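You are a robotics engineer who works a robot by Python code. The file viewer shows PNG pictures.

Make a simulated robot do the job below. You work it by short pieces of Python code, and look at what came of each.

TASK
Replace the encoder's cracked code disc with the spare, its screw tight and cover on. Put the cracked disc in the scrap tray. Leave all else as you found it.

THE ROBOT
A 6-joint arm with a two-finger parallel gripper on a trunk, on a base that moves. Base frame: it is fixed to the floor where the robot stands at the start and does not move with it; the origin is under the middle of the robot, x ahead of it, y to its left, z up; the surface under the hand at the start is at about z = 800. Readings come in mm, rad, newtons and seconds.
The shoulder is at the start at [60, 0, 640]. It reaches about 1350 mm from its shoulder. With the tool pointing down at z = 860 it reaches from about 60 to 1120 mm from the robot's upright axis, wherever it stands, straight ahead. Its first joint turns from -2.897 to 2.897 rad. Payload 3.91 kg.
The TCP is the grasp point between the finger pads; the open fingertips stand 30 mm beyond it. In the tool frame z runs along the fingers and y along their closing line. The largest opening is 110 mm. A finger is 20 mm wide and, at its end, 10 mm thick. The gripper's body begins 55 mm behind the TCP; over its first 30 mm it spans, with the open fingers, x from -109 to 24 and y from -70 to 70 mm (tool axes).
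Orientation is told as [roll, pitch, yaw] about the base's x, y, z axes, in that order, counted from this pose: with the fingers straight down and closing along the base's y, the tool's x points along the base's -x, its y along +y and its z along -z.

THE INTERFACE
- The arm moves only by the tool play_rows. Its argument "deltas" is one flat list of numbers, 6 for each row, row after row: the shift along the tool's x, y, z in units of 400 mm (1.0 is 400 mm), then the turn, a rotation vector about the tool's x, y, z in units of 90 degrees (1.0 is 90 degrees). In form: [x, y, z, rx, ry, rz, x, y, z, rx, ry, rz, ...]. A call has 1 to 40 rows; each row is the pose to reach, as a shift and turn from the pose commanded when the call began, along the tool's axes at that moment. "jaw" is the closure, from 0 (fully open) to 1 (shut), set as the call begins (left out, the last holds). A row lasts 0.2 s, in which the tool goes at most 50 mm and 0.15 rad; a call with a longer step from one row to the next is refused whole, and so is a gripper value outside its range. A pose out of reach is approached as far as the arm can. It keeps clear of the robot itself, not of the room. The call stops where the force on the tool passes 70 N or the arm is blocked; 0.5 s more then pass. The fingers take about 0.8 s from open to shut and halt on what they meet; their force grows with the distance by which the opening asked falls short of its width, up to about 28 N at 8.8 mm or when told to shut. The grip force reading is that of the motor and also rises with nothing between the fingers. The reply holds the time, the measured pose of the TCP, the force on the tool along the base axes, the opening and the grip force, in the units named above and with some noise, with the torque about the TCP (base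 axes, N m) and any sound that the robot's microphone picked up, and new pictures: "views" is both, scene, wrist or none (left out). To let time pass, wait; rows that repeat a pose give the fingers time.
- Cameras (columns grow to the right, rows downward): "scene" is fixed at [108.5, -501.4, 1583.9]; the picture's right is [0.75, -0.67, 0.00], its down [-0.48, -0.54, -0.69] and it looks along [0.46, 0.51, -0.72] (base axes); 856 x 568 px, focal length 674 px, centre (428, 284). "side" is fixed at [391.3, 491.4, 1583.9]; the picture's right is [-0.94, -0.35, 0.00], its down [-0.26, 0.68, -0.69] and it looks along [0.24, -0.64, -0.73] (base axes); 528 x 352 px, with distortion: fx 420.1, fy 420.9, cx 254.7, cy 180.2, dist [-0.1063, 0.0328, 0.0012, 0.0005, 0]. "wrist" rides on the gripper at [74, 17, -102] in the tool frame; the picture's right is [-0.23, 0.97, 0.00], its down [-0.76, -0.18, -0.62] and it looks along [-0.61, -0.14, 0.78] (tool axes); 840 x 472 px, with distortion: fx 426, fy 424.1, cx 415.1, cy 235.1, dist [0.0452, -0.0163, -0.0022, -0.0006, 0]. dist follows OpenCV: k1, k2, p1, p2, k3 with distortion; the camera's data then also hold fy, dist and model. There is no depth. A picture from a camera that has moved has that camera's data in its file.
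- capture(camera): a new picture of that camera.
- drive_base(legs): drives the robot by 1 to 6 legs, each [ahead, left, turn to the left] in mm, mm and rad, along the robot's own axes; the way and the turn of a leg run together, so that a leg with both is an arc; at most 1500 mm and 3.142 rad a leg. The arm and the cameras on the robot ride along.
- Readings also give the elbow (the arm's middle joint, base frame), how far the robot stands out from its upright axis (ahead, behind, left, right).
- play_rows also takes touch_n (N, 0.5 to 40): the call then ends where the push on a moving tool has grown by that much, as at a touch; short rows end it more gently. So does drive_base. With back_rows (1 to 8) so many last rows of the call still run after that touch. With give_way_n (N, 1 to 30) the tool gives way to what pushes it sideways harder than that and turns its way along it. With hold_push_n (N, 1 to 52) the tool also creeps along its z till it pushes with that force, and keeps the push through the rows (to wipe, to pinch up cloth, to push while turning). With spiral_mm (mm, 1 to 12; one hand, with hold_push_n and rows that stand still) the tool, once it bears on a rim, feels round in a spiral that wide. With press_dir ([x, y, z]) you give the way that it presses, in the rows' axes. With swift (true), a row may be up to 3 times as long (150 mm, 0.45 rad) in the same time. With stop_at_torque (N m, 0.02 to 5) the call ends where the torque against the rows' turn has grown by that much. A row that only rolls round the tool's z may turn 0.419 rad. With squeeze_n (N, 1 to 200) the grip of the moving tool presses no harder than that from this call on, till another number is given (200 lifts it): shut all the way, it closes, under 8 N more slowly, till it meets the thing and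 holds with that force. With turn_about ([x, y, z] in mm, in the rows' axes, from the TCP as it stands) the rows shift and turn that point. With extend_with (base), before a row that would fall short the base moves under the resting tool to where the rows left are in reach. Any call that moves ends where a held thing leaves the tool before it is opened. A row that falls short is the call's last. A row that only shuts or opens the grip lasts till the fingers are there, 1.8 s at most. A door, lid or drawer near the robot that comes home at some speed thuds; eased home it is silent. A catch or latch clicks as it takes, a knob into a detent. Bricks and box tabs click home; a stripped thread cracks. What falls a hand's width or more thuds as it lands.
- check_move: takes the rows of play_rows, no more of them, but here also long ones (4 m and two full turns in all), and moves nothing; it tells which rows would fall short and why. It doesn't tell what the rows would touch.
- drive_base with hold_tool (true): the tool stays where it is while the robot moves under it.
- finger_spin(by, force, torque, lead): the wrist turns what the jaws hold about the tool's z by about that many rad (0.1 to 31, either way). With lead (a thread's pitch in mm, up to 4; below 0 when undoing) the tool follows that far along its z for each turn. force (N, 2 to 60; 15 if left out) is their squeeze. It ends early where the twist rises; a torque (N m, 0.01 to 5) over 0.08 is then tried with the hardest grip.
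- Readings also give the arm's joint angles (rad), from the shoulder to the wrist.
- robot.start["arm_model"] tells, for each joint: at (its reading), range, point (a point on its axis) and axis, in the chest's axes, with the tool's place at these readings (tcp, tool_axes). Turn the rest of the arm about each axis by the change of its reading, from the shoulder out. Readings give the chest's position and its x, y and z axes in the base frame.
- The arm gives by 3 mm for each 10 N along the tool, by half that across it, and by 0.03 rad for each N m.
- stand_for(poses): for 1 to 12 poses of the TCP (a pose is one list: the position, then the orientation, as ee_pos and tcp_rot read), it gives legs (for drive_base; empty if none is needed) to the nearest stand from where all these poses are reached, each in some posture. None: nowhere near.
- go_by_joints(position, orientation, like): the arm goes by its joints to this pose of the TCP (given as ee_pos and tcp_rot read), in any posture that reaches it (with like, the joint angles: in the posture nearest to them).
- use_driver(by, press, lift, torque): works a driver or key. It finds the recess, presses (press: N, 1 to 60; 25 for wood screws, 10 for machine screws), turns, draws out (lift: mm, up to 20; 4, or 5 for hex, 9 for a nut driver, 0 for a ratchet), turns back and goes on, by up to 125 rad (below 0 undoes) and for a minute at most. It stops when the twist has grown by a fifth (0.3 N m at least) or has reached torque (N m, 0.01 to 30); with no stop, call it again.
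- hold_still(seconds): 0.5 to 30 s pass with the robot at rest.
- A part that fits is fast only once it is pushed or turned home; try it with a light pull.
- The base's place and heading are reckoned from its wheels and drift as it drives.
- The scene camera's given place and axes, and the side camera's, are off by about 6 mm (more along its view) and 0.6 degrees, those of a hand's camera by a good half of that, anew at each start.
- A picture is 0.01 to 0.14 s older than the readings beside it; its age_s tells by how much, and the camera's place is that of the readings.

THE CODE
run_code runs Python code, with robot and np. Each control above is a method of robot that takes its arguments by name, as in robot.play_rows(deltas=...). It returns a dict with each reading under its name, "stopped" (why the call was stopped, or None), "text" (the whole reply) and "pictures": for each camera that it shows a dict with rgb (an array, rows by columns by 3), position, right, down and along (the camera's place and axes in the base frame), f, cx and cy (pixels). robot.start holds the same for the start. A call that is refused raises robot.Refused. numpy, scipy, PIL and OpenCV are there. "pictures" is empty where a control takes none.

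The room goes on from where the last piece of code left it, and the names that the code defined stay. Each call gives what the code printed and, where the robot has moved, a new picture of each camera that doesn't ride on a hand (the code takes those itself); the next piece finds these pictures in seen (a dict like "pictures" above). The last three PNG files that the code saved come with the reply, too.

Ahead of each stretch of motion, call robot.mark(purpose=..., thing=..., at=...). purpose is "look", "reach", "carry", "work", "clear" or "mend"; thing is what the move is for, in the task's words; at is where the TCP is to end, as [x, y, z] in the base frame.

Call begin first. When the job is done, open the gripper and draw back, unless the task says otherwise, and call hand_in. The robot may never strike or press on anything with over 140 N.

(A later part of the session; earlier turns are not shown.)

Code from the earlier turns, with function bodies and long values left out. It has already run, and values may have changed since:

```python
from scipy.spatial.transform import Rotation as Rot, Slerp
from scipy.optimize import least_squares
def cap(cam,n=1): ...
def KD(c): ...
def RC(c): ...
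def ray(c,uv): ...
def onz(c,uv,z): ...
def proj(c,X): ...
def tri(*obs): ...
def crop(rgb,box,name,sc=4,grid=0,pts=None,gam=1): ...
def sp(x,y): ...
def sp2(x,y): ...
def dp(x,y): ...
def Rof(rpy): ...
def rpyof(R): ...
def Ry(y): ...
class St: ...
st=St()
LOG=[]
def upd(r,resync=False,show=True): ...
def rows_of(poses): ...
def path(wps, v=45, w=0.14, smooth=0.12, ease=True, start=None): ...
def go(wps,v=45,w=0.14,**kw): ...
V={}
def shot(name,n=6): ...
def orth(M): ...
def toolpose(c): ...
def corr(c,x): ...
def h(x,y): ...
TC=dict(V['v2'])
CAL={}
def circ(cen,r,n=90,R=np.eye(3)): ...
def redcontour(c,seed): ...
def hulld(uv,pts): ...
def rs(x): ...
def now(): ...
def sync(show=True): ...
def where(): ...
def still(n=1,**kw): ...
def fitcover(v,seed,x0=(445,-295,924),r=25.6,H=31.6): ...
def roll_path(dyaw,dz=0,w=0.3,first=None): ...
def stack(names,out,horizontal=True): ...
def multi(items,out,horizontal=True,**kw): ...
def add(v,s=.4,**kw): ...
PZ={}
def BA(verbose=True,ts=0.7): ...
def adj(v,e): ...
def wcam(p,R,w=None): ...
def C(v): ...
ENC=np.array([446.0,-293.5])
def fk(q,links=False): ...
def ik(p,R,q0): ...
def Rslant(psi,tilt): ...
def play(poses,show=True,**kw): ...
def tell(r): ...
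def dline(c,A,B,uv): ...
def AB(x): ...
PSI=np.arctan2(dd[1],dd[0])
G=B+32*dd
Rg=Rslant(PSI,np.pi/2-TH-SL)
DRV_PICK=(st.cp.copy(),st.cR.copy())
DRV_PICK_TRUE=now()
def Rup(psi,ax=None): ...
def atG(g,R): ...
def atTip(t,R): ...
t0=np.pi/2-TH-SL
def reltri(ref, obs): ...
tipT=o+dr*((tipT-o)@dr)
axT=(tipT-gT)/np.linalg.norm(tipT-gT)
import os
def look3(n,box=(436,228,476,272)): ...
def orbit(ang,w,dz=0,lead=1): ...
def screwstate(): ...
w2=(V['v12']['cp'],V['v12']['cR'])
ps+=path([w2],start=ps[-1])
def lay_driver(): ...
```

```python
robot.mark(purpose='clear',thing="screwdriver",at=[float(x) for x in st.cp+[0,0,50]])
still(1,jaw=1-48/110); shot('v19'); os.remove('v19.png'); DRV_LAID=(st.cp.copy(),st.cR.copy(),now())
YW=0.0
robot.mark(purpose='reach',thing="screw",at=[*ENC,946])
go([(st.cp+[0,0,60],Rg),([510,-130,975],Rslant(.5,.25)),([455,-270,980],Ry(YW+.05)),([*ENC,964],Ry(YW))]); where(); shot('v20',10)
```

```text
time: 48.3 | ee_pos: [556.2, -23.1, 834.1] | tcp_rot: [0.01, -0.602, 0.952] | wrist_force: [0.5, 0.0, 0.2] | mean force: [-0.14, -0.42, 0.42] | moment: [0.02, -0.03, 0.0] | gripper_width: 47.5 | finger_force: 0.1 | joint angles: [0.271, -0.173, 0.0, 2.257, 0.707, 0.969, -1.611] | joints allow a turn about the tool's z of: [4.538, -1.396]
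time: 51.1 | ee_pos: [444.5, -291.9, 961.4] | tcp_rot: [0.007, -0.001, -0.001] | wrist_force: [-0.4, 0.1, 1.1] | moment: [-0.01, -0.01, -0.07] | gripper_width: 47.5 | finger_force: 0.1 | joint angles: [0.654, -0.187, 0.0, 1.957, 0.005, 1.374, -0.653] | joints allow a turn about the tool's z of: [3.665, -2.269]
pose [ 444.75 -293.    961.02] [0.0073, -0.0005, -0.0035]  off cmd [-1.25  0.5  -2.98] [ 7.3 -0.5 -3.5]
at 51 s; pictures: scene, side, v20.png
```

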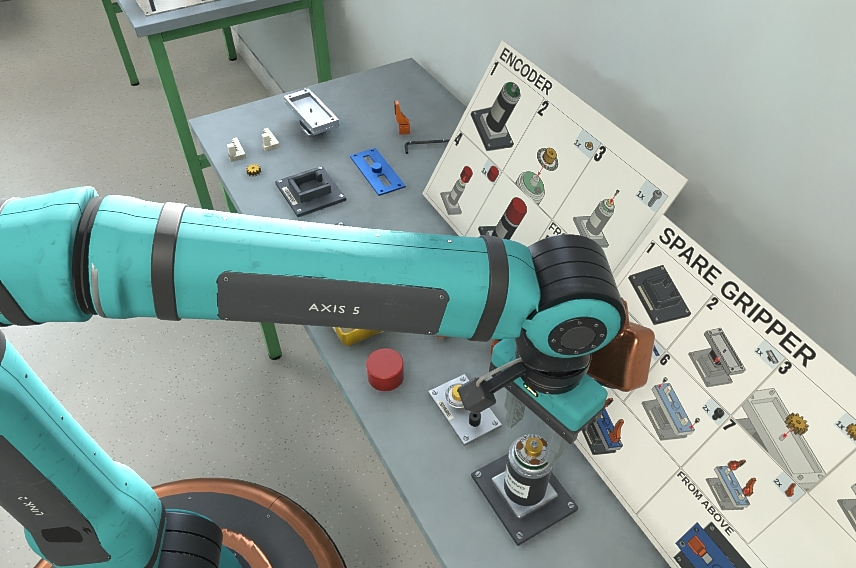

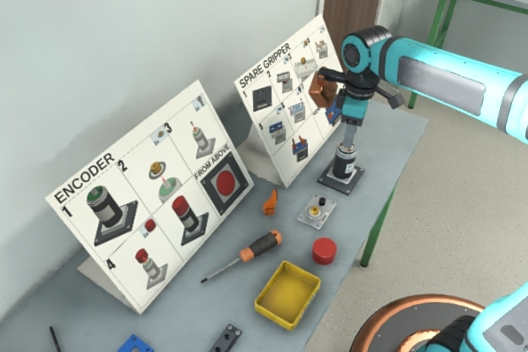

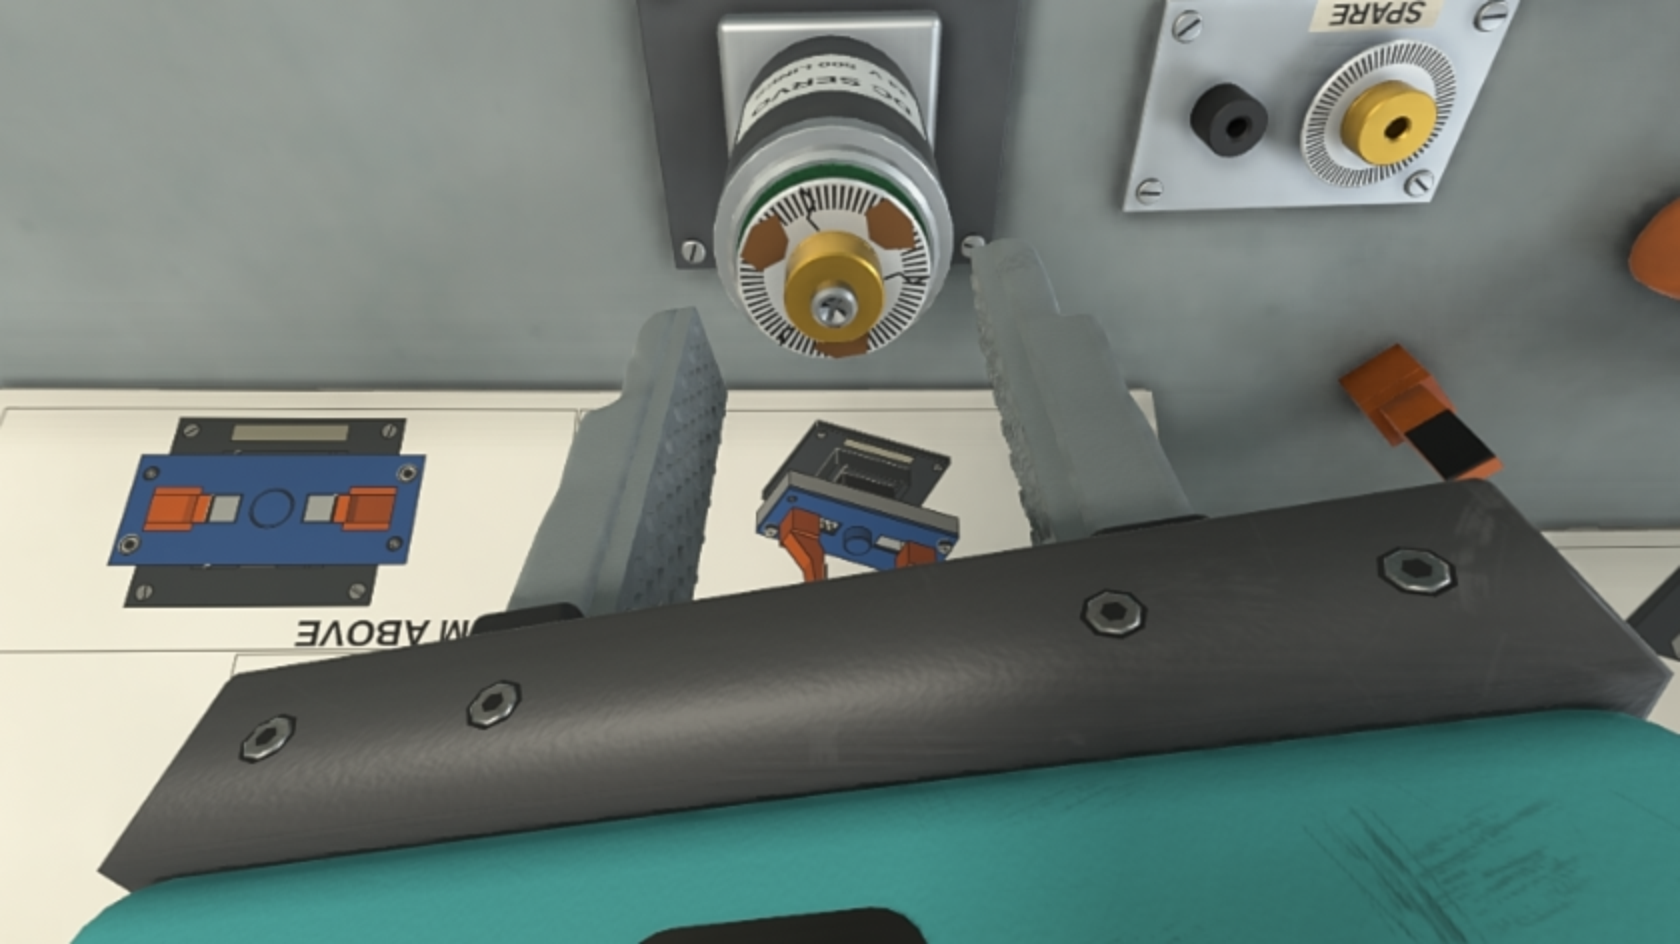

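```python
add('v20',enc_s3=(693,252),enc_s4=(973.5,247),sp_s4=(1187.5,25.5),sp_s1=(1493,15.5),sp_s3=(1150,191),sp_s2=(1421,184.5),spc3=(1123,211),hub=(1398.5,129.5),post=(1239,127))
BA(); X=CAL['X']; print((X['enc_s1']+X['enc_s3'])/2,(X['enc_s2']+X['enc_s4'])/2)
crop(V['v20']['rgb'],(350,55,485,185),'a.png',8,10)
```

```text
cost 28.75326899746923 114
w [-1.703  2.317 -1.268] [-2.57  -0.714 -2.096] [0.396 0.385 0.424] [2.354 2.183 1.741]
enc_s1 [ 418.4  -241.86  806.87] [0.48 0.43 1.08]
enc_s2 [ 399.9  -329.8   807.68] [0.47 0.61 1.33]
enc_s3 [ 473.67 -345.22  807.65] [0.46 0.52 0.98]
enc_s4 [ 492.76 -257.99  807.14] [0.46 0.41 0.93]
hole [542.86 -38.08 829.68] [0.97 0.97 1.24]
hub [ 478.84 -142.87  823.26] [0.4  0.38 0.63]
ks1 [559.86 186.87 801.24] [1.05 1.86 1.24]
post [ 469.86 -182.74  818.11] [0.37 0.38 0.66]
shc [737.74 225.21 800.13] [2.16 2.43 1.72]
sp_s1 [ 461.84 -112.93  803.83] [0.41 0.39 0.66]
sp_s2 [ 506.81 -122.46  803.79] [0.45 0.42 0.74]
sp_s3 [ 489.3  -202.42  803.52] [0.41 0.39 0.78]
sp_s4 [ 444.61 -192.81  804.11] [0.36 0.38 0.68]
spc1 [ 456.83 -104.82  802.1 ] [0.45 0.4  0.72]
spc3 [ 494.46 -209.85  802.21] [0.44 0.4  0.85]
spc4 [ 436.72 -197.64  802.25] [0.36 0.39 0.69]
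tip [654.23 114.91 803.61] [1.42 1.62 1.24]
tray2 [527.62 131.58 825.31] [1.11 2.11 1.39]
v1 [ 0.59 -0.15 -0.25] [-0.2 -0.8 -0.3] true-cmd [-1.74 -1.62  1.49]
v2 [ 0.14  0.91 -0.18] [ 1.1 -0.2  0.5] true-cmd [-1.37 -1.7   1.36]
v20 [-0.42  0.82 -0.25] [0.2 0.2 1.4] true-cmd [-1.67  1.32 -3.23]
v3 [ 0.31 -0.43  0.61] [-0.2 -0.2 -0.2] true-cmd [0.92 1.32 0.54]
v5 [ 0.47 -0.36  0.27] [-0.1 -0.7 -1.5] true-cmd [ 0.9   1.21 -0.52]
v6 [-0.21 -0.24 -0.24] [-0.6  0.5  1. ] true-cmd [ 1.59  1.81 -0.34]
v7 [-0.14 -0.1   0.35] [ 0.1 -0.4 -0.7] true-cmd [-0.32  2.84 -0.97]
v8 [-0.24  0.4  -0.02] [ 0.1  0.4 -0.4] true-cmd [ 1.88  1.52 -0.4 ]
v9 [-0.36 -0.69 -0.22] [-0.   0.2  0. ] true-cmd [ 1.47  1.58 -1.22]
tool [-0.6   -0.218 -0.204  0.498 -0.028 -0.12   0.793  0.184]
[ 446.033 -293.539  807.259] [ 446.327 -293.897  807.413]
at 51 s; pictures: a.png
```

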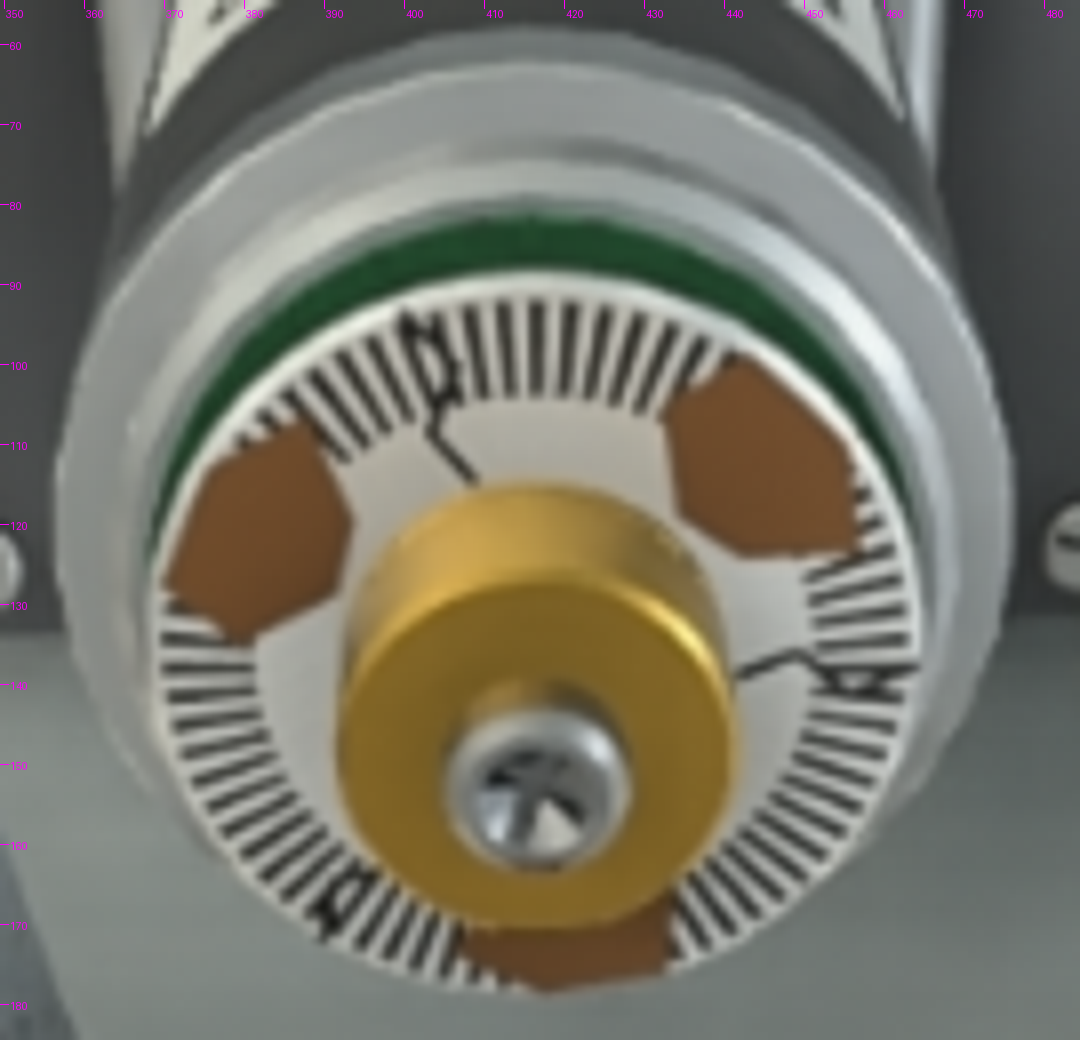

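```python
ENC=np.array([446.15,-293.7])
def fitc(c,uvs,cen,z0,r0,free='zr'):
    def f(x):
        P=np.array([onz(c,u,x[0]) for u in uvs]); return np.r_[np.linalg.norm(P[:,:2]-cen-x[2]*np.array(c['right'][:2]),axis=1)-x[1]]
    s=least_squares(f,[z0,r0,0]); return s.x.round(2),s.fun.round(2)
c=C('v20'); qq=lambda L:[(350+x/8-.5,55+y/8-.5) for x,y in L]
print('disc',*fitc(c,qq([(152,650),(924,640),(550,993),(260,880),(830,870)]),ENC,905,18))
print('stripes out',*fitc(c,qq([(535,301),(162,640),(912,640)]),ENC,905,18))
print('stripes in',*fitc(c,qq([(535,397),(256,665),(818,640),(700,860),(400,870)]),ENC,905,18))
print('hub',*fitc(c,qq([(337,740),(742,740),(540,930),(535,568)]),ENC,915,9))
print('head',*fitc(c,qq([(446,790),(631,785),(540,871)]),ENC,918,4))
print('shoulder',*fitc(c,qq([(535,63),(55,520),(1014,510)]),ENC,892,26))
for z in (914,915,916,917,918,919): print(z,onz(c,qq([(540,680)])[0],z)[:2]-ENC,onz(c,qq([(537,797)])[0],z)[:2]-ENC)
t=corr(TC,CAL['w']); print(proj(t,[(10,23.75,30),(10,-23.75,30),(-10,-23.75,30)])*2+1)
```

```text
disc [904.54  19.58   0.32] [ 0.08 -0.06  0.04 -0.11  0.06]
stripes out [906.04  18.9    0.19] [-0. -0. -0.]
stripes in [905.01  14.07   0.26] [-0.18  0.26  0.12  0.03 -0.23]
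hub [914.94   9.75   0.23] [ 0.09  0.09 -0.08 -0.09]
head [918.35   4.42   0.15] [0. 0. 0.]
shoulder [892.55  25.57   0.18] [-0.  0.  0.]
914 [-3.374  1.047] [ 2.678 -0.499]
915 [-3.851  1.148] [ 2.162 -0.389]
916 [-4.327  1.248] [ 1.646 -0.278]
917 [-4.804  1.349] [ 1.129 -0.167]
918 [-5.28   1.449] [ 0.613 -0.056]
919 [-5.757  1.55 ] [0.096 0.055]
[[967.658 249.1  ]
 [696.505 306.692]
 [730.732 399.463]]
at 51 s; pictures: none, as the robot has not moved
```

```python
st.cp=st.cp+[-1.2,1.2,-2.5]; st.cR=Rot.from_rotvec([.005,.0005,-.002]).as_matrix()@st.cR
robot.mark(purpose='reach',thing="screw",at=[*ENC,945.5])
play([(np.array([*ENC,z]),Ry(YW)) for z in(957,953,950,948,947,946,945,944,943,942)],jaw=1-15/110,touch_n=1.5); where(); shot('v21',10); os.remove('v21.png')
t=corr(TC,CAL['w'])
crop(V['v21']['rgb'],(345,75,495,225),'a.png',7,10,pts=proj(t,np.r_[circ([0,0,26.6],4.4,24),circ([0,0,40.3],19.6,48)]))
```

```text
time: 53.2 | ee_pos: [446.0, -294.4, 947.4] | tcp_rot: [-0.005, 0.002, -0.002] | wrist_force: [-0.3, 0.8, 1.3] | moment: [0.01, 0.04, -0.02] | gripper_width: 14.6 | finger_force: 0.1 | joint angles: [0.649, -0.18, 0.0, 1.977, -0.005, 1.34, -0.648] | joints allow a turn about the tool's z of: [3.665, -2.269] | stopped in row 8: the force on the tool changed by as much as was asked; the commanded pose now lies on the row's line, as far along as the tool got
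pose [ 446.76 -294.91  946.67] [-0.0047, 0.0015, -0.002]  off cmd [ 0.61 -1.21 -0.48] [-4.7  1.5 -2. ]
at 53 s; pictures: scene, side, a.png
```

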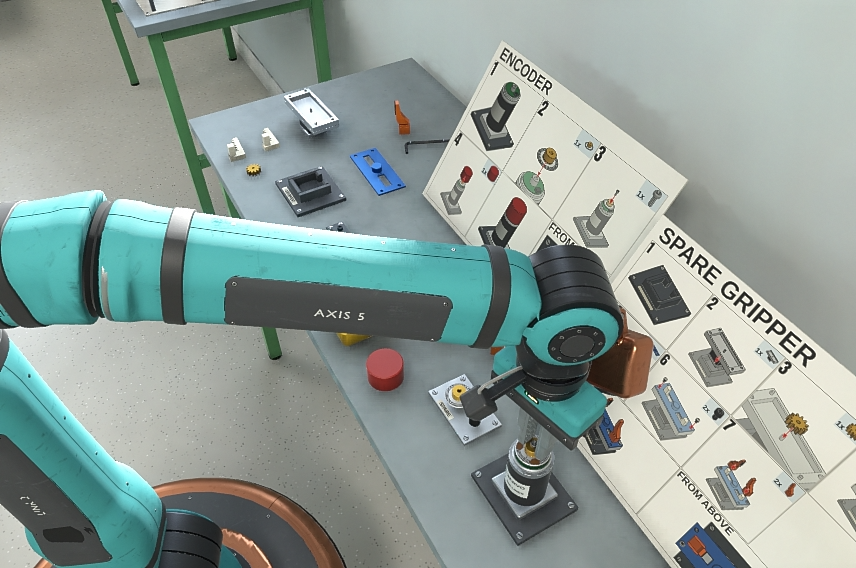

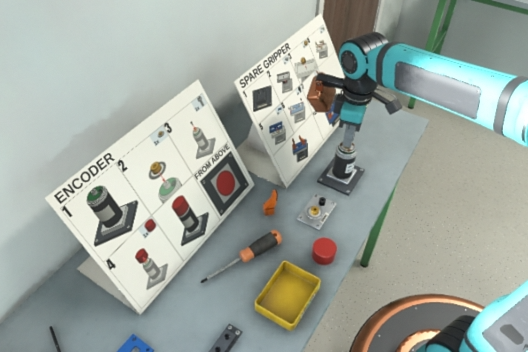

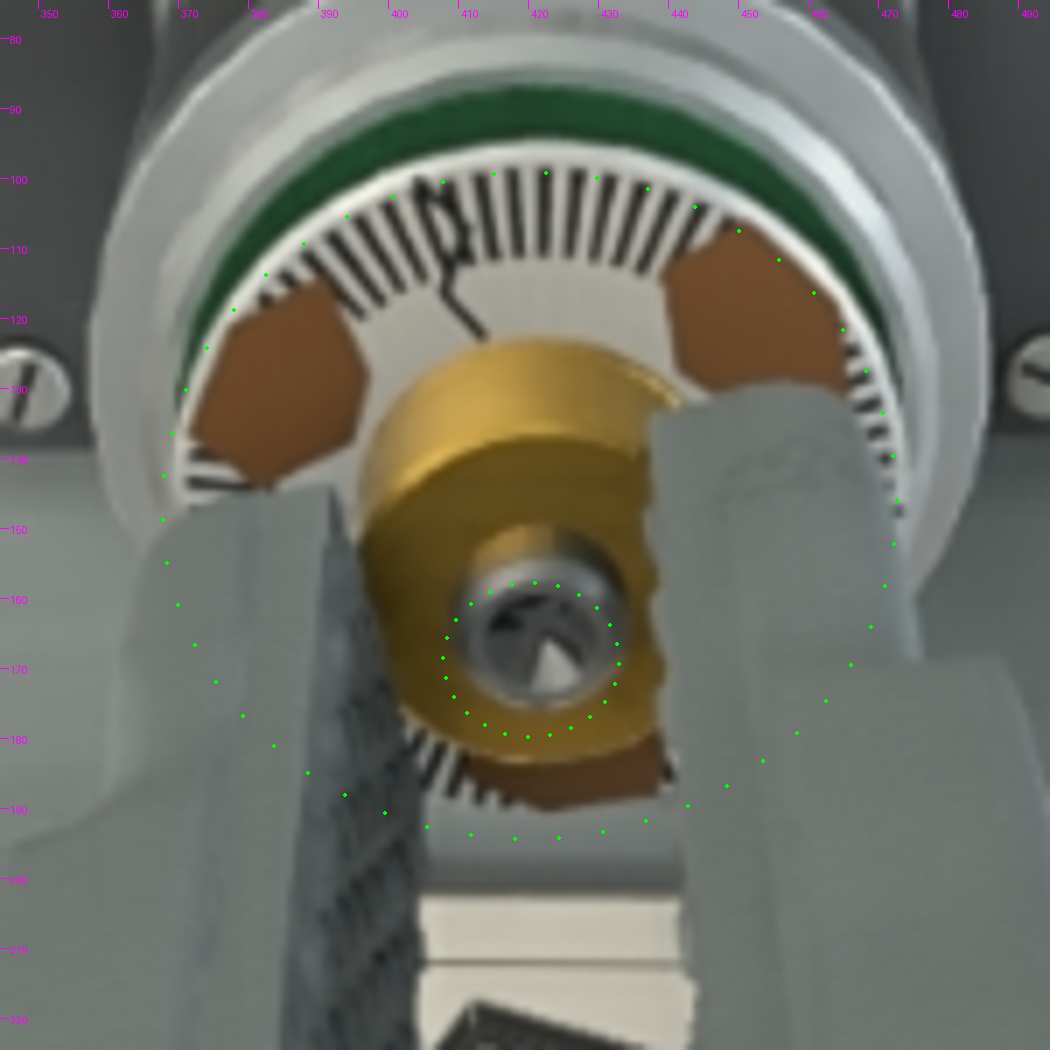

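```python
from scipy.ndimage import map_coordinates, gaussian_filter
def edges(rgb,c,cen,r,angs,rng=3,fn=None,sign=0,R=np.eye(3)):
    a=rgb.astype(float); g=gaussian_filter(fn(a) if fn else a.mean(2),.6)
    P=lambda rr:proj(c,np.array(cen)+np.c_[rr*np.cos(angs),rr*np.sin(angs),0*angs]@R.T)
    u=P(r); n=P(r+.1)-u; n/=np.linalg.norm(n,axis=1)[:,None]; ts=np.arange(-rng,rng+.01,.1); out=[]
    for ui,ni in zip(u,n):
        pr=map_coordinates(g,(ui[1]+ts*ni[1],ui[0]+ts*ni[0]),order=3,prefilter=False); dv=np.gradient(pr); dv=np.abs(dv) if sign==0 else dv*sign
        out.append(ui+ts[np.argmax(dv)]*ni)
    return np.array(out)
def camaz(c,cen): d=c['position'][:2]-np.array(cen[:2]); return np.arctan2(d[1],d[0])
def fitxy(c,uvs,z,r=None):
    P=np.array([onz(c,u,z) for u in uvs])[:,:2]
    s=least_squares(lambda x:np.linalg.norm(P-x[:2],axis=1)-(r or x[2]),np.r_[P.mean(0)+(P.mean(0)-c['position'][:2])*.05,10],loss='soft_l1',f_scale=.1); return s.x,np.median(np.abs(s.fun))
# the dark-to-silver edge under the shoulder is seen in all pictures of the encoder
for v in('v2','v3','v5','v6','v20','v21'):
    c=C(v); an=camaz(c,ENC)+np.deg2rad(np.arange(-50,51,4)); e=edges(V[v]['rgb'],c,[*ENC,885.5],25.6,an,rng=3,sign=-1)
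    p,R=adj(v,PZ.get(v,np.zeros(6))); print(v,*fitxy(c,e,885.5,25.6),(p+R[:,2]*(p[2]-885.5)).round(2))
c=C('v21'); q7=lambda L:[(345+x/7-.5,75+y/7-.5) for x,y in L]
print(fitxy(c,q7([(88,330),(991,330),(540,-9)]),892.55,25.57),fitxy(c,q7([(451,632),(628,630),(540,711)]),918.35,4.42))
print(proj(c,[X['enc_s3'],X['enc_s4']]),q7([(24,390),(1050,377)]))
```

```text
v2 [ 445.973 -293.738   10.   ] 0.04196329627923667 [ 450.06 -292.06  885.5 ]
v3 [ 445.674 -293.772   10.   ] 0.03680017534853164 [ 446.11 -293.64  885.5 ]
v5 [ 446.681 -294.135   10.   ] 0.027106504705940893 [ 446.21 -293.89  885.5 ]
v6 [ 446.46  -294.405   10.   ] 0.22176226544051403 [ 447.08 -293.45  885.5 ]
v20 [ 446.644 -293.671   10.   ] 0.06793855940540539 [ 444.35 -291.62  885.5 ]
v21 [ 446.632 -294.205   10.   ] 0.09011691643369524 [ 446.67 -295.19  885.5 ]
(array([ 448.469, -294.903,   10.   ]), np.float64(0.6022237410228968)) (array([ 446.309, -294.505,   10.   ]), np.float64(0.03952158090159852))
[[349.232 130.003]
 [495.957 128.174]] [(347.92857142857144, 130.21428571428572), (494.5, 128.35714285714286)]
at 53 s; pictures: none, as the robot has not moved
```

```python
def nudge(d,n=3,rot=None,**kw):
    R=st.cR if rot is None else Rot.from_rotvec(rot).as_matrix()@st.cR
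    return play([(st.cp+np.array(d,float),R)]*n,**kw)
def encrel(v,verbose=True):
    c=C(v); an=camaz(c,ENC)+np.deg2rad(np.arange(-50,51,4)); e=edges(V[v]['rgb'],c,[*ENC,886.6],25.6,an,rng=4,sign=-1)
    x,q_=fitxy(c,e,886.6,25.6); p,R=adj(v,PZ.get(v,np.zeros(6)))
    if verbose: print('enc',x[:2].round(2),round(q_,2),' enc - fingertip axis',(x[:2]-(p+R[:,2]*30)[:2]).round(2))
    return x[:2]
encrel('v21')
nudge([-.45,.6,-.9],rot=[.002,-.001,0]); where(); shot('v22',10); os.remove('v22.png'); encrel('v22')
crop(V['v22']['rgb'],(345,75,495,225),'a.png',7,10,pts=proj(t,np.r_[circ([0,0,27.2],4.4,24)]))
```

```text
enc [ 446.81 -293.62] 0.44  enc - fingertip axis [0.09 1.43]
time: 53.8 | ee_pos: [445.7, -293.9, 947.4] | tcp_rot: [-0.006, -0.001, -0.002] | wrist_force: [0.6, -0.2, 2.3] | mean force: [0.85, -0.78, 3.03] | moment: [0.03, -0.03, -0.03] | gripper_width: 14.5 | finger_force: 0.1 | joint angles: [0.649, -0.182, 0.0, 1.979, -0.005, 1.339, -0.648] | joints allow a turn about the tool's z of: [3.665, -2.269]
pose [ 446.47 -294.14  947.76] [-0.0058, 0.0006, -0.0008]  off cmd [ 0.77 -1.04  1.51] [-7.8  1.6 -0.8]
enc [ 446.87 -293.61] 0.36  enc - fingertip axis [0.41 0.7 ]
at 54 s; pictures: scene, side, a.png
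```

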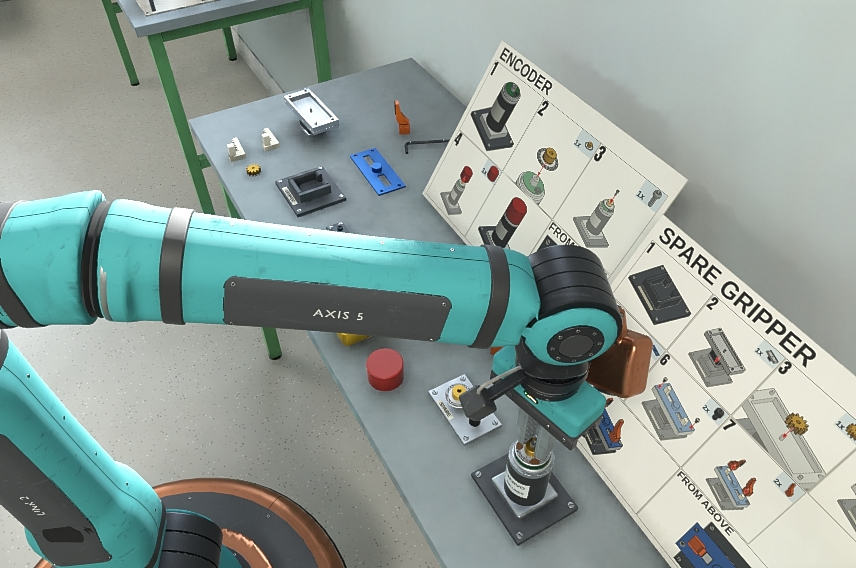

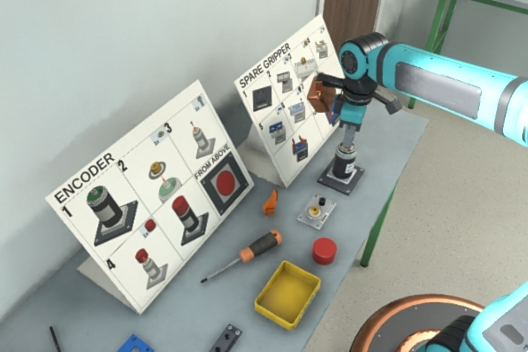

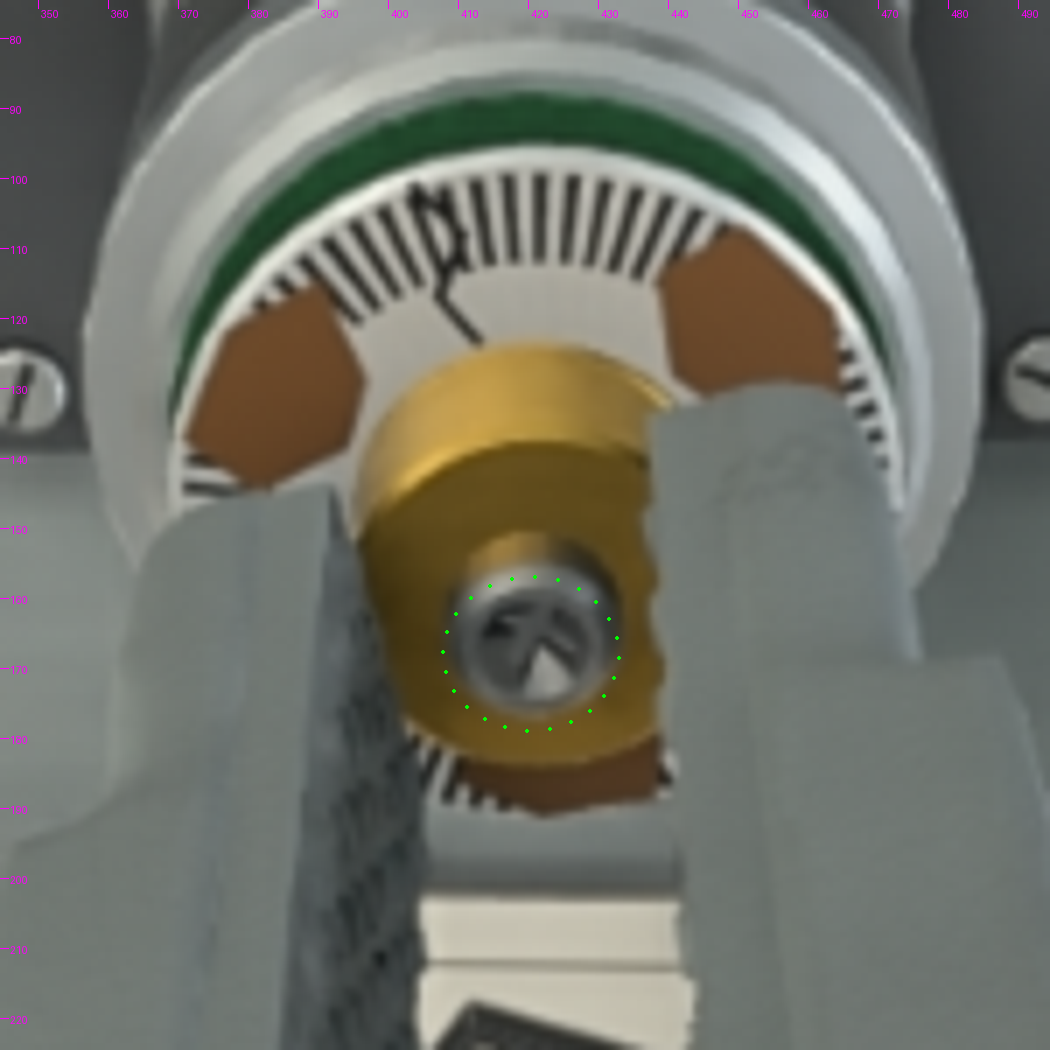

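```python
def encrel(v,verbose=True):
    c=C(v); an=camaz(c,ENC)+np.deg2rad(np.arange(-50,51,4)); cen=ENC
    for rg in(3,2):
        e=edges(V[v]['rgb'],c,[*cen,885.5],25.6,an,rng=rg,sign=-1); cen=fitxy(c,e,885.5,25.6)[0][:2]
    x,q_=fitxy(c,e,ZE,25.6); p,R=adj(v,PZ.get(v,np.zeros(6))); d=x[:2]-(p+R[:,2]*30)[:2]
    if verbose: print(v,'enc',x[:2].round(2),round(q_,2),' enc - fingertip axis',d.round(2))
    return d
ZE=886.4
encrel('v21');encrel('v22')
ZHUB_CMD=st.cp[2]+.9
robot.mark(purpose='work',thing="screw",at=[*ENC,948])
nudge([0,0,1.2],n=1)
still(3,jaw=1.0,squeeze_n=15); where(); shot('v23',8); os.remove('v23.png'); encrel('v23')
ps=roll_path(2.1,0.25,0.35); play(ps+ps[-1:]*2); where(); shot('v24',8); os.remove('v24.png'); encrel('v24')
multi([(V[k]['rgb'],(355,75,485,215),6) for k in('v23','v24')],'a.png',grid=10,pts=proj(t,circ([0,0,27.2],4.4,24)))
```

```text
v21 enc [ 446.35 -294.23] 0.09  enc - fingertip axis [-0.37  0.82]
v22 enc [ 446.61 -294.12] 0.08  enc - fingertip axis [0.15 0.19]
time: 54.1 | ee_pos: [445.7, -293.9, 947.4] | tcp_rot: [-0.006, -0.001, -0.002] | wrist_force: [-0.1, 0.4, 0.6] | moment: [0.03, -0.01, -0.01] | gripper_width: 14.5 | finger_force: 0.0 | joint angles: [0.649, -0.182, 0.0, 1.979, -0.005, 1.339, -0.646] | joints allow a turn about the tool's z of: [3.665, -2.269]
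time: 55.3 | ee_pos: [446.9, -293.9, 948.2] | tcp_rot: [0.003, -0.003, -0.001] | wrist_force: [0.4, -0.7, 1.8] | mean force: [-0.08, 0.09, 1.95] | moment: [0.0, 0.02, -0.04] | gripper_width: 7.8 | finger_force: 14.4 | joint angles: [0.653, -0.18, 0.0, 1.976, 0.003, 1.342, -0.651] | joints allow a turn about the tool's z of: [3.665, -2.269]
pose [ 446.31 -294.86  947.44] [0.0008, -0.0021, -0.0035]  off cmd [ 0.61 -1.76 -0.01] [-1.2 -1.1 -3.5]
v23 enc [ 446.15 -294.31] 0.23  enc - fingertip axis [-0.22  0.53]
time: 57.4 | ee_pos: [446.4, -293.6, 948.5] | tcp_rot: [-0.002, 0.001, 2.103] | wrist_force: [-1.3, -1.0, 2.8] | mean force: [-1.77, -0.07, 3.67] | moment: [-0.03, 0.05, -0.02] | gripper_width: 7.9 | finger_force: 14.8 | joint angles: [0.651, -0.182, 0.0, 1.976, 0.002, 1.344, -2.754] | joints allow a turn about the tool's z of: [5.76, -0.175]
pose [ 445.57 -292.83  949.  ] [-0.0001, 0.0, 2.1018]  off cmd [-0.13  0.27  1.3 ] [-2.   0.8  1.8]
v24 enc [ 445.65 -292.97] 0.05  enc - fingertip axis [ 0.08 -0.14]
at 57 s; pictures: scene, side, a.png
```

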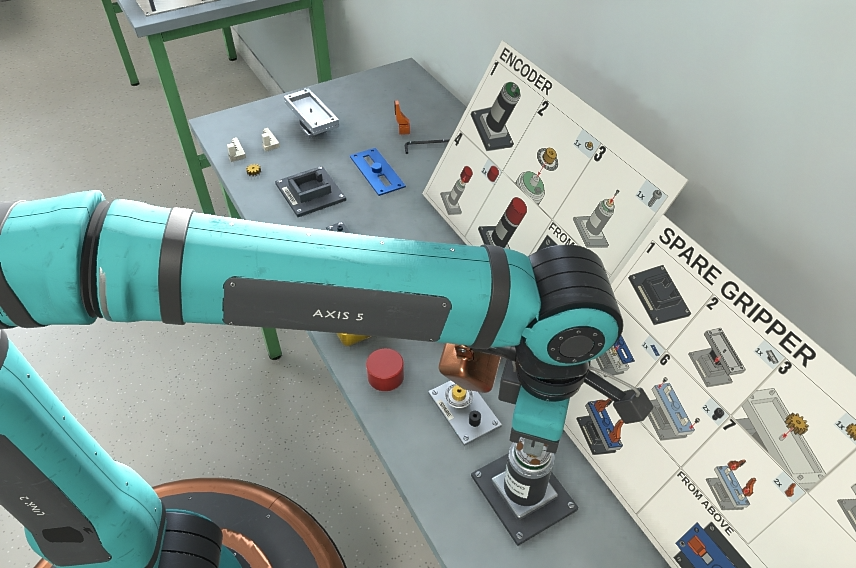

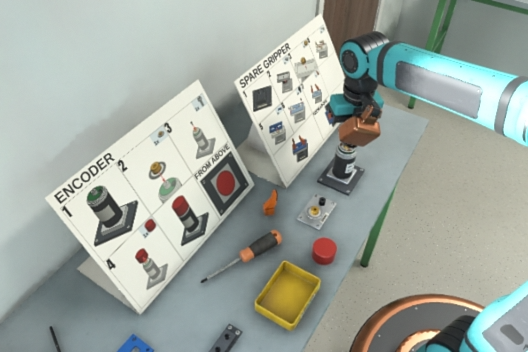

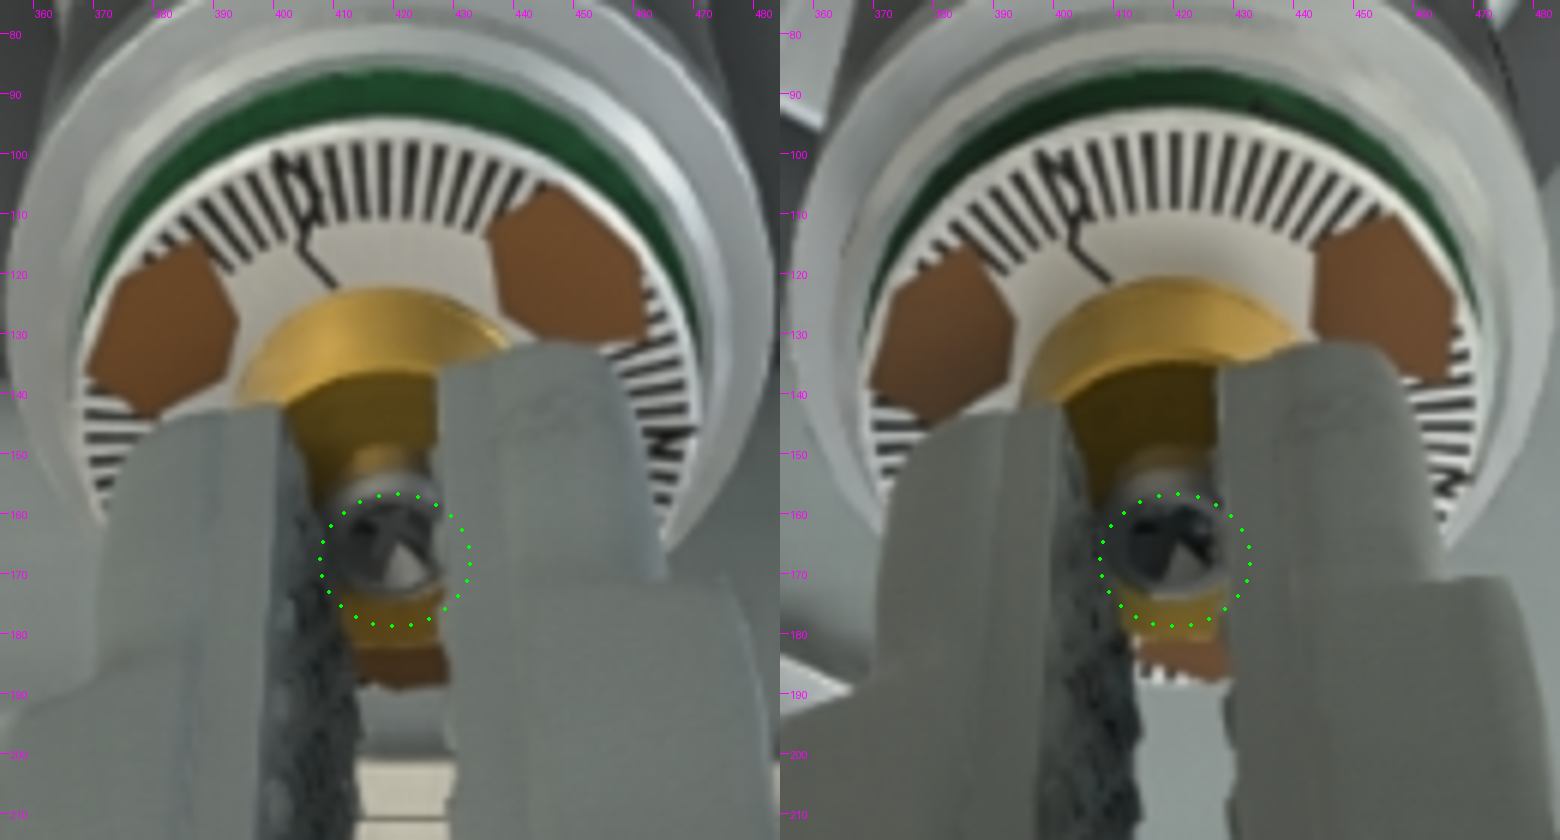

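```python
def spin(**kw):
    p0,R0_=now(); e0=np.array(st.r['ee_pos'])
    r=robot.finger_spin(**kw); st.r=r; st.p=np.array(r['ee_pos'],float); st.R=Rof(r['tcp_rot']); LOG.append(r); tell(r)
    p,R=now(); a=Rot.from_matrix(st.cR.T@R).as_rotvec()[2]
    st.cR=st.cR@Rot.from_rotvec([0,0,a]).as_matrix(); st.cp=st.cp+[0,0,((p-p0)[2]+(st.p-e0)[2])/2]; where(); return r
r=spin(by=-8,force=15,lead=-0.7)
shot('v25',8); os.remove('v25.png'); encrel('v25')
V['S25']=cap('scene',8)
multi([(V['v25']['rgb'],(355,75,485,215),6),(V['S25']['rgb'],(505,420,565,480),12)],'a.png',grid=10,pts=proj(t,circ([0,0,27.2],4.4,24)))
```

```text
time: 79.4 | ee_pos: [446.0, -292.1, 952.7] | tcp_rot: [-0.004, 0.005, 0.693] | wrist_force: [-0.3, -0.7, -0.2] | mean force: [-0.13, -0.02, -2.29] | moment: [-0.04, 0.03, 0.0] | gripper_width: 14.4 | finger_force: 0.1 | joint angles: [0.649, -0.183, 0.0, 1.972, -0.003, 1.349, -1.34] | fingers rolled: -7.994 | strokes: 4
pose [ 445.14 -293.12  950.79] [-0.003, 0.0049, 0.6934]  off cmd [-0.56 -0.02  0.09] [-7.5  2.8 -0. ]
v25 enc [ 446.68 -293.53] 0.08  enc - fingertip axis [ 1.59 -0.24]
at 79 s; pictures: scene, side, a.png
```

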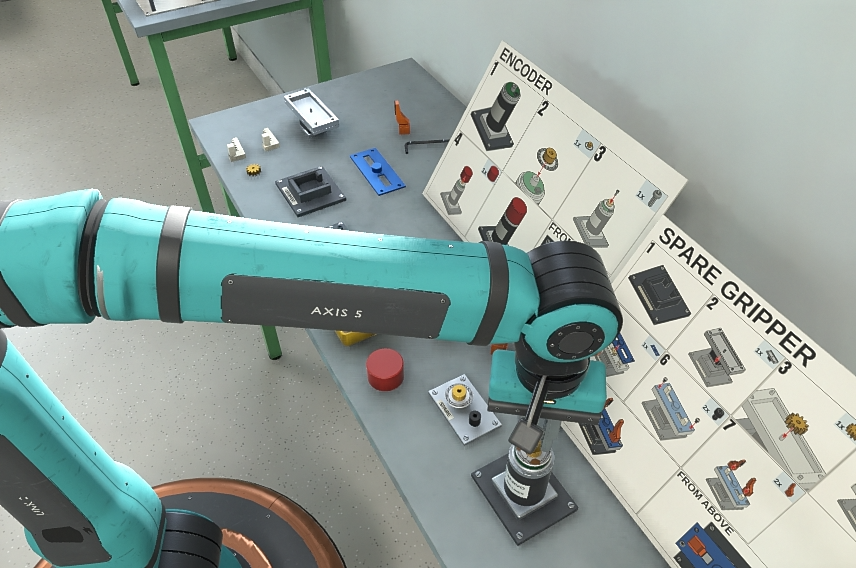

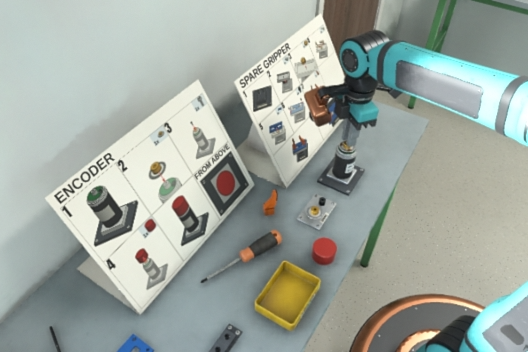

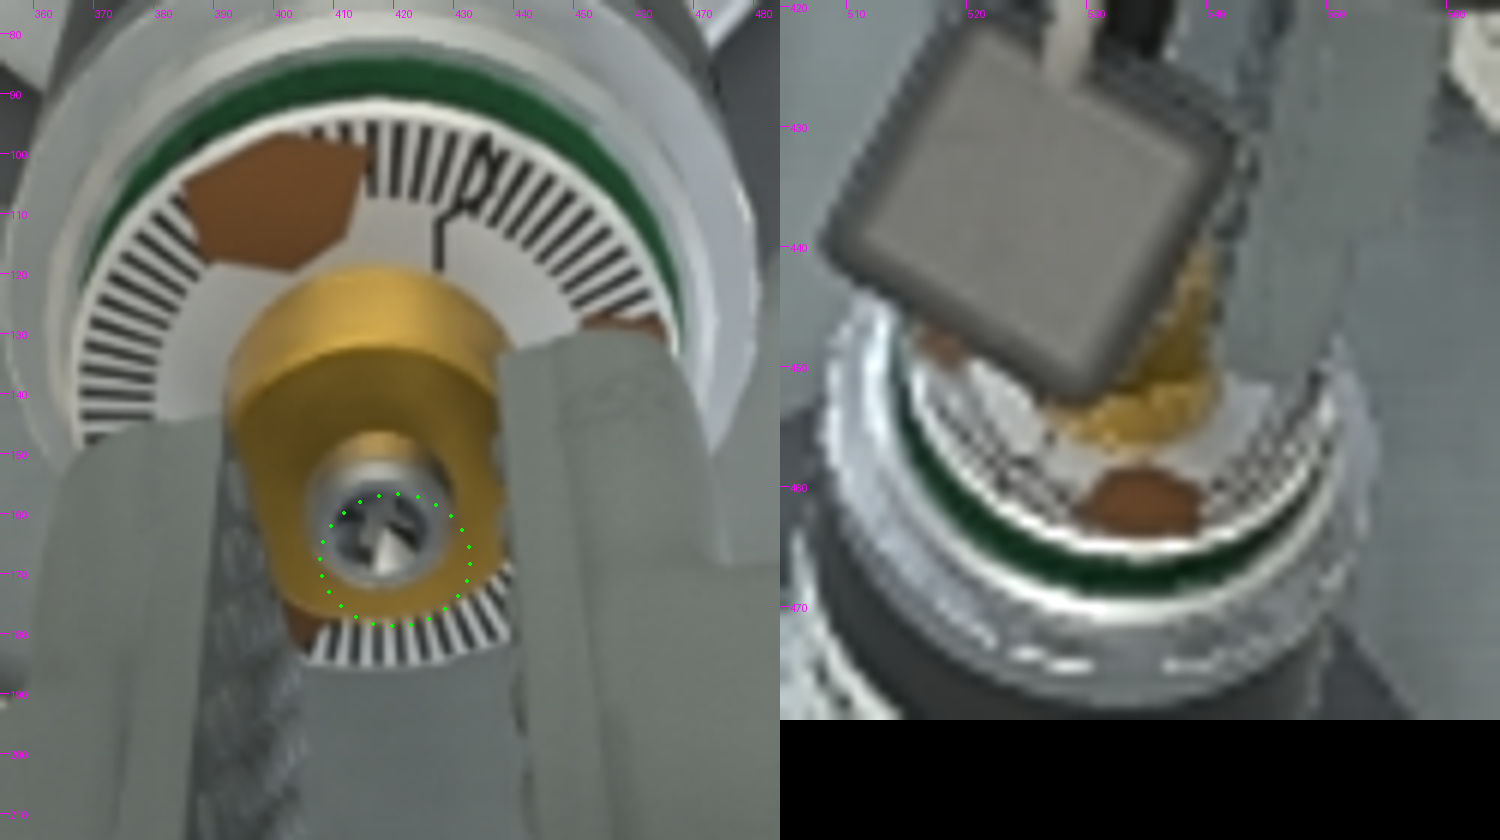

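```python
def samp(v,c,P,sig=.7):
    g=gaussian_filter(V[v]['rgb'].astype(float).mean(2),sig); u=proj(c,P); return map_coordinates(g,(u[:,1],u[:,0]),order=1),u
rr,aa=np.meshgrid(np.arange(12.6,19.2,.25),np.deg2rad(np.arange(0,360,.7))); rr=rr.ravel();aa=aa.ravel()
DC=np.array([446.2,-293.4,905.0])
TPL,_=samp('v20',C('v20'),DC+np.c_[rr*np.cos(aa),rr*np.sin(aa),0*rr]); okT=np.cos(aa-camaz(C('v20'),ENC))>-.75
def discfit(v,z0=None,rot0=0,half=62):
    c=C(v); m=okT&(np.cos(aa+rot0-camaz(c,ENC))>np.cos(np.deg2rad(half))); T=TPL[m]; T=(T-T.mean())/T.std()
    def f(x):
        I,_=samp(v,c,x[:3]+np.c_[rr[m]*np.cos(aa[m]+x[3]),rr[m]*np.sin(aa[m]+x[3]),0*rr[m]]); return (I-I.mean())/I.std()-T
    p,R=adj(v,PZ.get(v,np.zeros(6))); e=encrel(v,False)+(p+R[:,2]*30)[:2]
    s=min((least_squares(f,[e[0],e[1],905,rot0+a],diff_step=None,x_scale=[1,1,1,.05]) for a in(-.06,-.03,0,.03,.06)),key=lambda s:s.cost)
    print(v,'disc',s.x.round(2),'rms',round(np.std(s.fun),2),'TCP above disc',round(p[2]-s.x[2],2)); return p[2]-s.x[2]
for v in('v21','v22','v23','v24','v25'): discfit(v)
```

```text
v21 disc [ 446.04 -294.13  905.25    0.  ] rms 0.14 TCP above disc 41.42
v22 disc [ 446.03 -293.68  906.27    0.  ] rms 0.15 TCP above disc 41.49
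v23 disc [ 445.59 -294.91  905.35    0.01] rms 0.12 TCP above disc 42.1
v24 disc [ 445.65 -293.35  906.59    0.01] rms 0.31 TCP above disc 42.41
v25 disc [ 445.24 -294.08  904.8     0.02] rms 0.19 TCP above disc 45.99
at 79 s; pictures: none, as the robot has not moved
```

```python
def yawcmd(): 
    q=st.r['joint angles']; y=rpyof(st.cR)[2]; y0=-(q[0]+q[6]); return y+2*np.pi*np.round((y0-y)/2/np.pi)
def rows_of(poses):
    d=[];prev=np.zeros(3)
    for p,R in poses:
        rv=Rot.from_matrix(st.cR.T@R).as_rotvec(); n=np.linalg.norm(rv)
        if n>1e-6:
            alt=rv*(1-2*np.pi/n)
            if np.linalg.norm(alt-prev)<np.linalg.norm(rv-prev): rv=alt
        prev=rv; d+=list(st.cR.T@(np.array(p)-st.cp)/400)+list(rv/(np.pi/2))
    return [float(x) for x in d]
def stroke(to,shift=(0,0,0),w=.4,pre=1,post=0,pull=0,**kw):
    ps=roll_path(to-yawcmd(),0,w); n=len(ps); ps=[(p+np.array(shift,float)*(i+1)/n,R) for i,(p,R) in enumerate(ps)]
    ps=[(st.cp,st.cR)]*pre+ps+[(ps[-1][0]+[0,0,pull],ps[-1][1])]*post
    return play(ps,**kw)
NS=[25]
def snap():
    NS[0]+=1; v='v%d'%NS[0]; shot(v,8); os.remove(v+'.png'); return v
def show(vs,box=(355,75,485,215),sc=6,name='a.png',pts=None,gam=.8):
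    multi([(V[k]['rgb'],box,sc) for k in vs],name,grid=10,gam=gam,pts=pts if pts is not None else proj(t,circ([0,0,27.2],4.2,16)))
robot.mark(purpose='work',thing="screw",at=[*ENC,952])
stroke(-3.4,(.6,-.45,-3.8),pre=0); a=snap(); discfit(a); encrel(a); where()
stroke(2.2,(0,0,.65),post=2,pull=.8,jaw=1.0); b=snap(); discfit(b); encrel(b); where()
show([a,b])
```

```text
time: 82.4 | ee_pos: [446.9, -293.4, 948.4] | tcp_rot: [0.005, 0.004, 2.88] | wrist_force: [0.4, -0.2, -0.6] | moment: [-0.04, 0.01, 0.02] | gripper_width: 14.4 | finger_force: 0.0 | joint angles: [0.649, -0.182, 0.0, 1.977, -0.003, 1.339, 2.756] | joints allow a turn about the tool's z of: [0.175, -5.76]
v26 disc [ 443.79 -292.56  899.46    0.05] rms 0.81 TCP above disc 48.15
v26 enc [ 445.64 -293.78] 0.06  enc - fingertip axis [-0.06 -0.31]
pose [ 445.65 -293.33  947.61] [0.0039, 0.003, 2.8798]  off cmd [-0.65  0.22  0.72] [-6.5 -0.9 -3.4]
time: 86.3 | ee_pos: [446.7, -293.8, 948.9] | tcp_rot: [0.002, 0.011, 2.203] | wrist_force: [3.0, -2.1, 0.3] | moment: [-0.06, -0.1, -0.02] | gripper_width: 8.3 | finger_force: 14.8 | joint angles: [0.649, -0.185, 0.0, 1.979, -0.005, 1.335, -2.85] | joints allow a turn about the tool's z of: [5.76, -0.175]
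v27 disc [ 444.36 -292.9   905.52    0.02] rms 0.34 TCP above disc 43.04
v27 enc [ 444.81 -292.81] 0.05  enc - fingertip axis [0.08 0.25]
pose [ 444.56 -292.72  948.55] [0.0022, 0.0123, 2.2017]  off cmd [-1.74  0.83  0.21] [-13.3  -4.5   1.6]
at 86 s; pictures: scene, side, a.png
```

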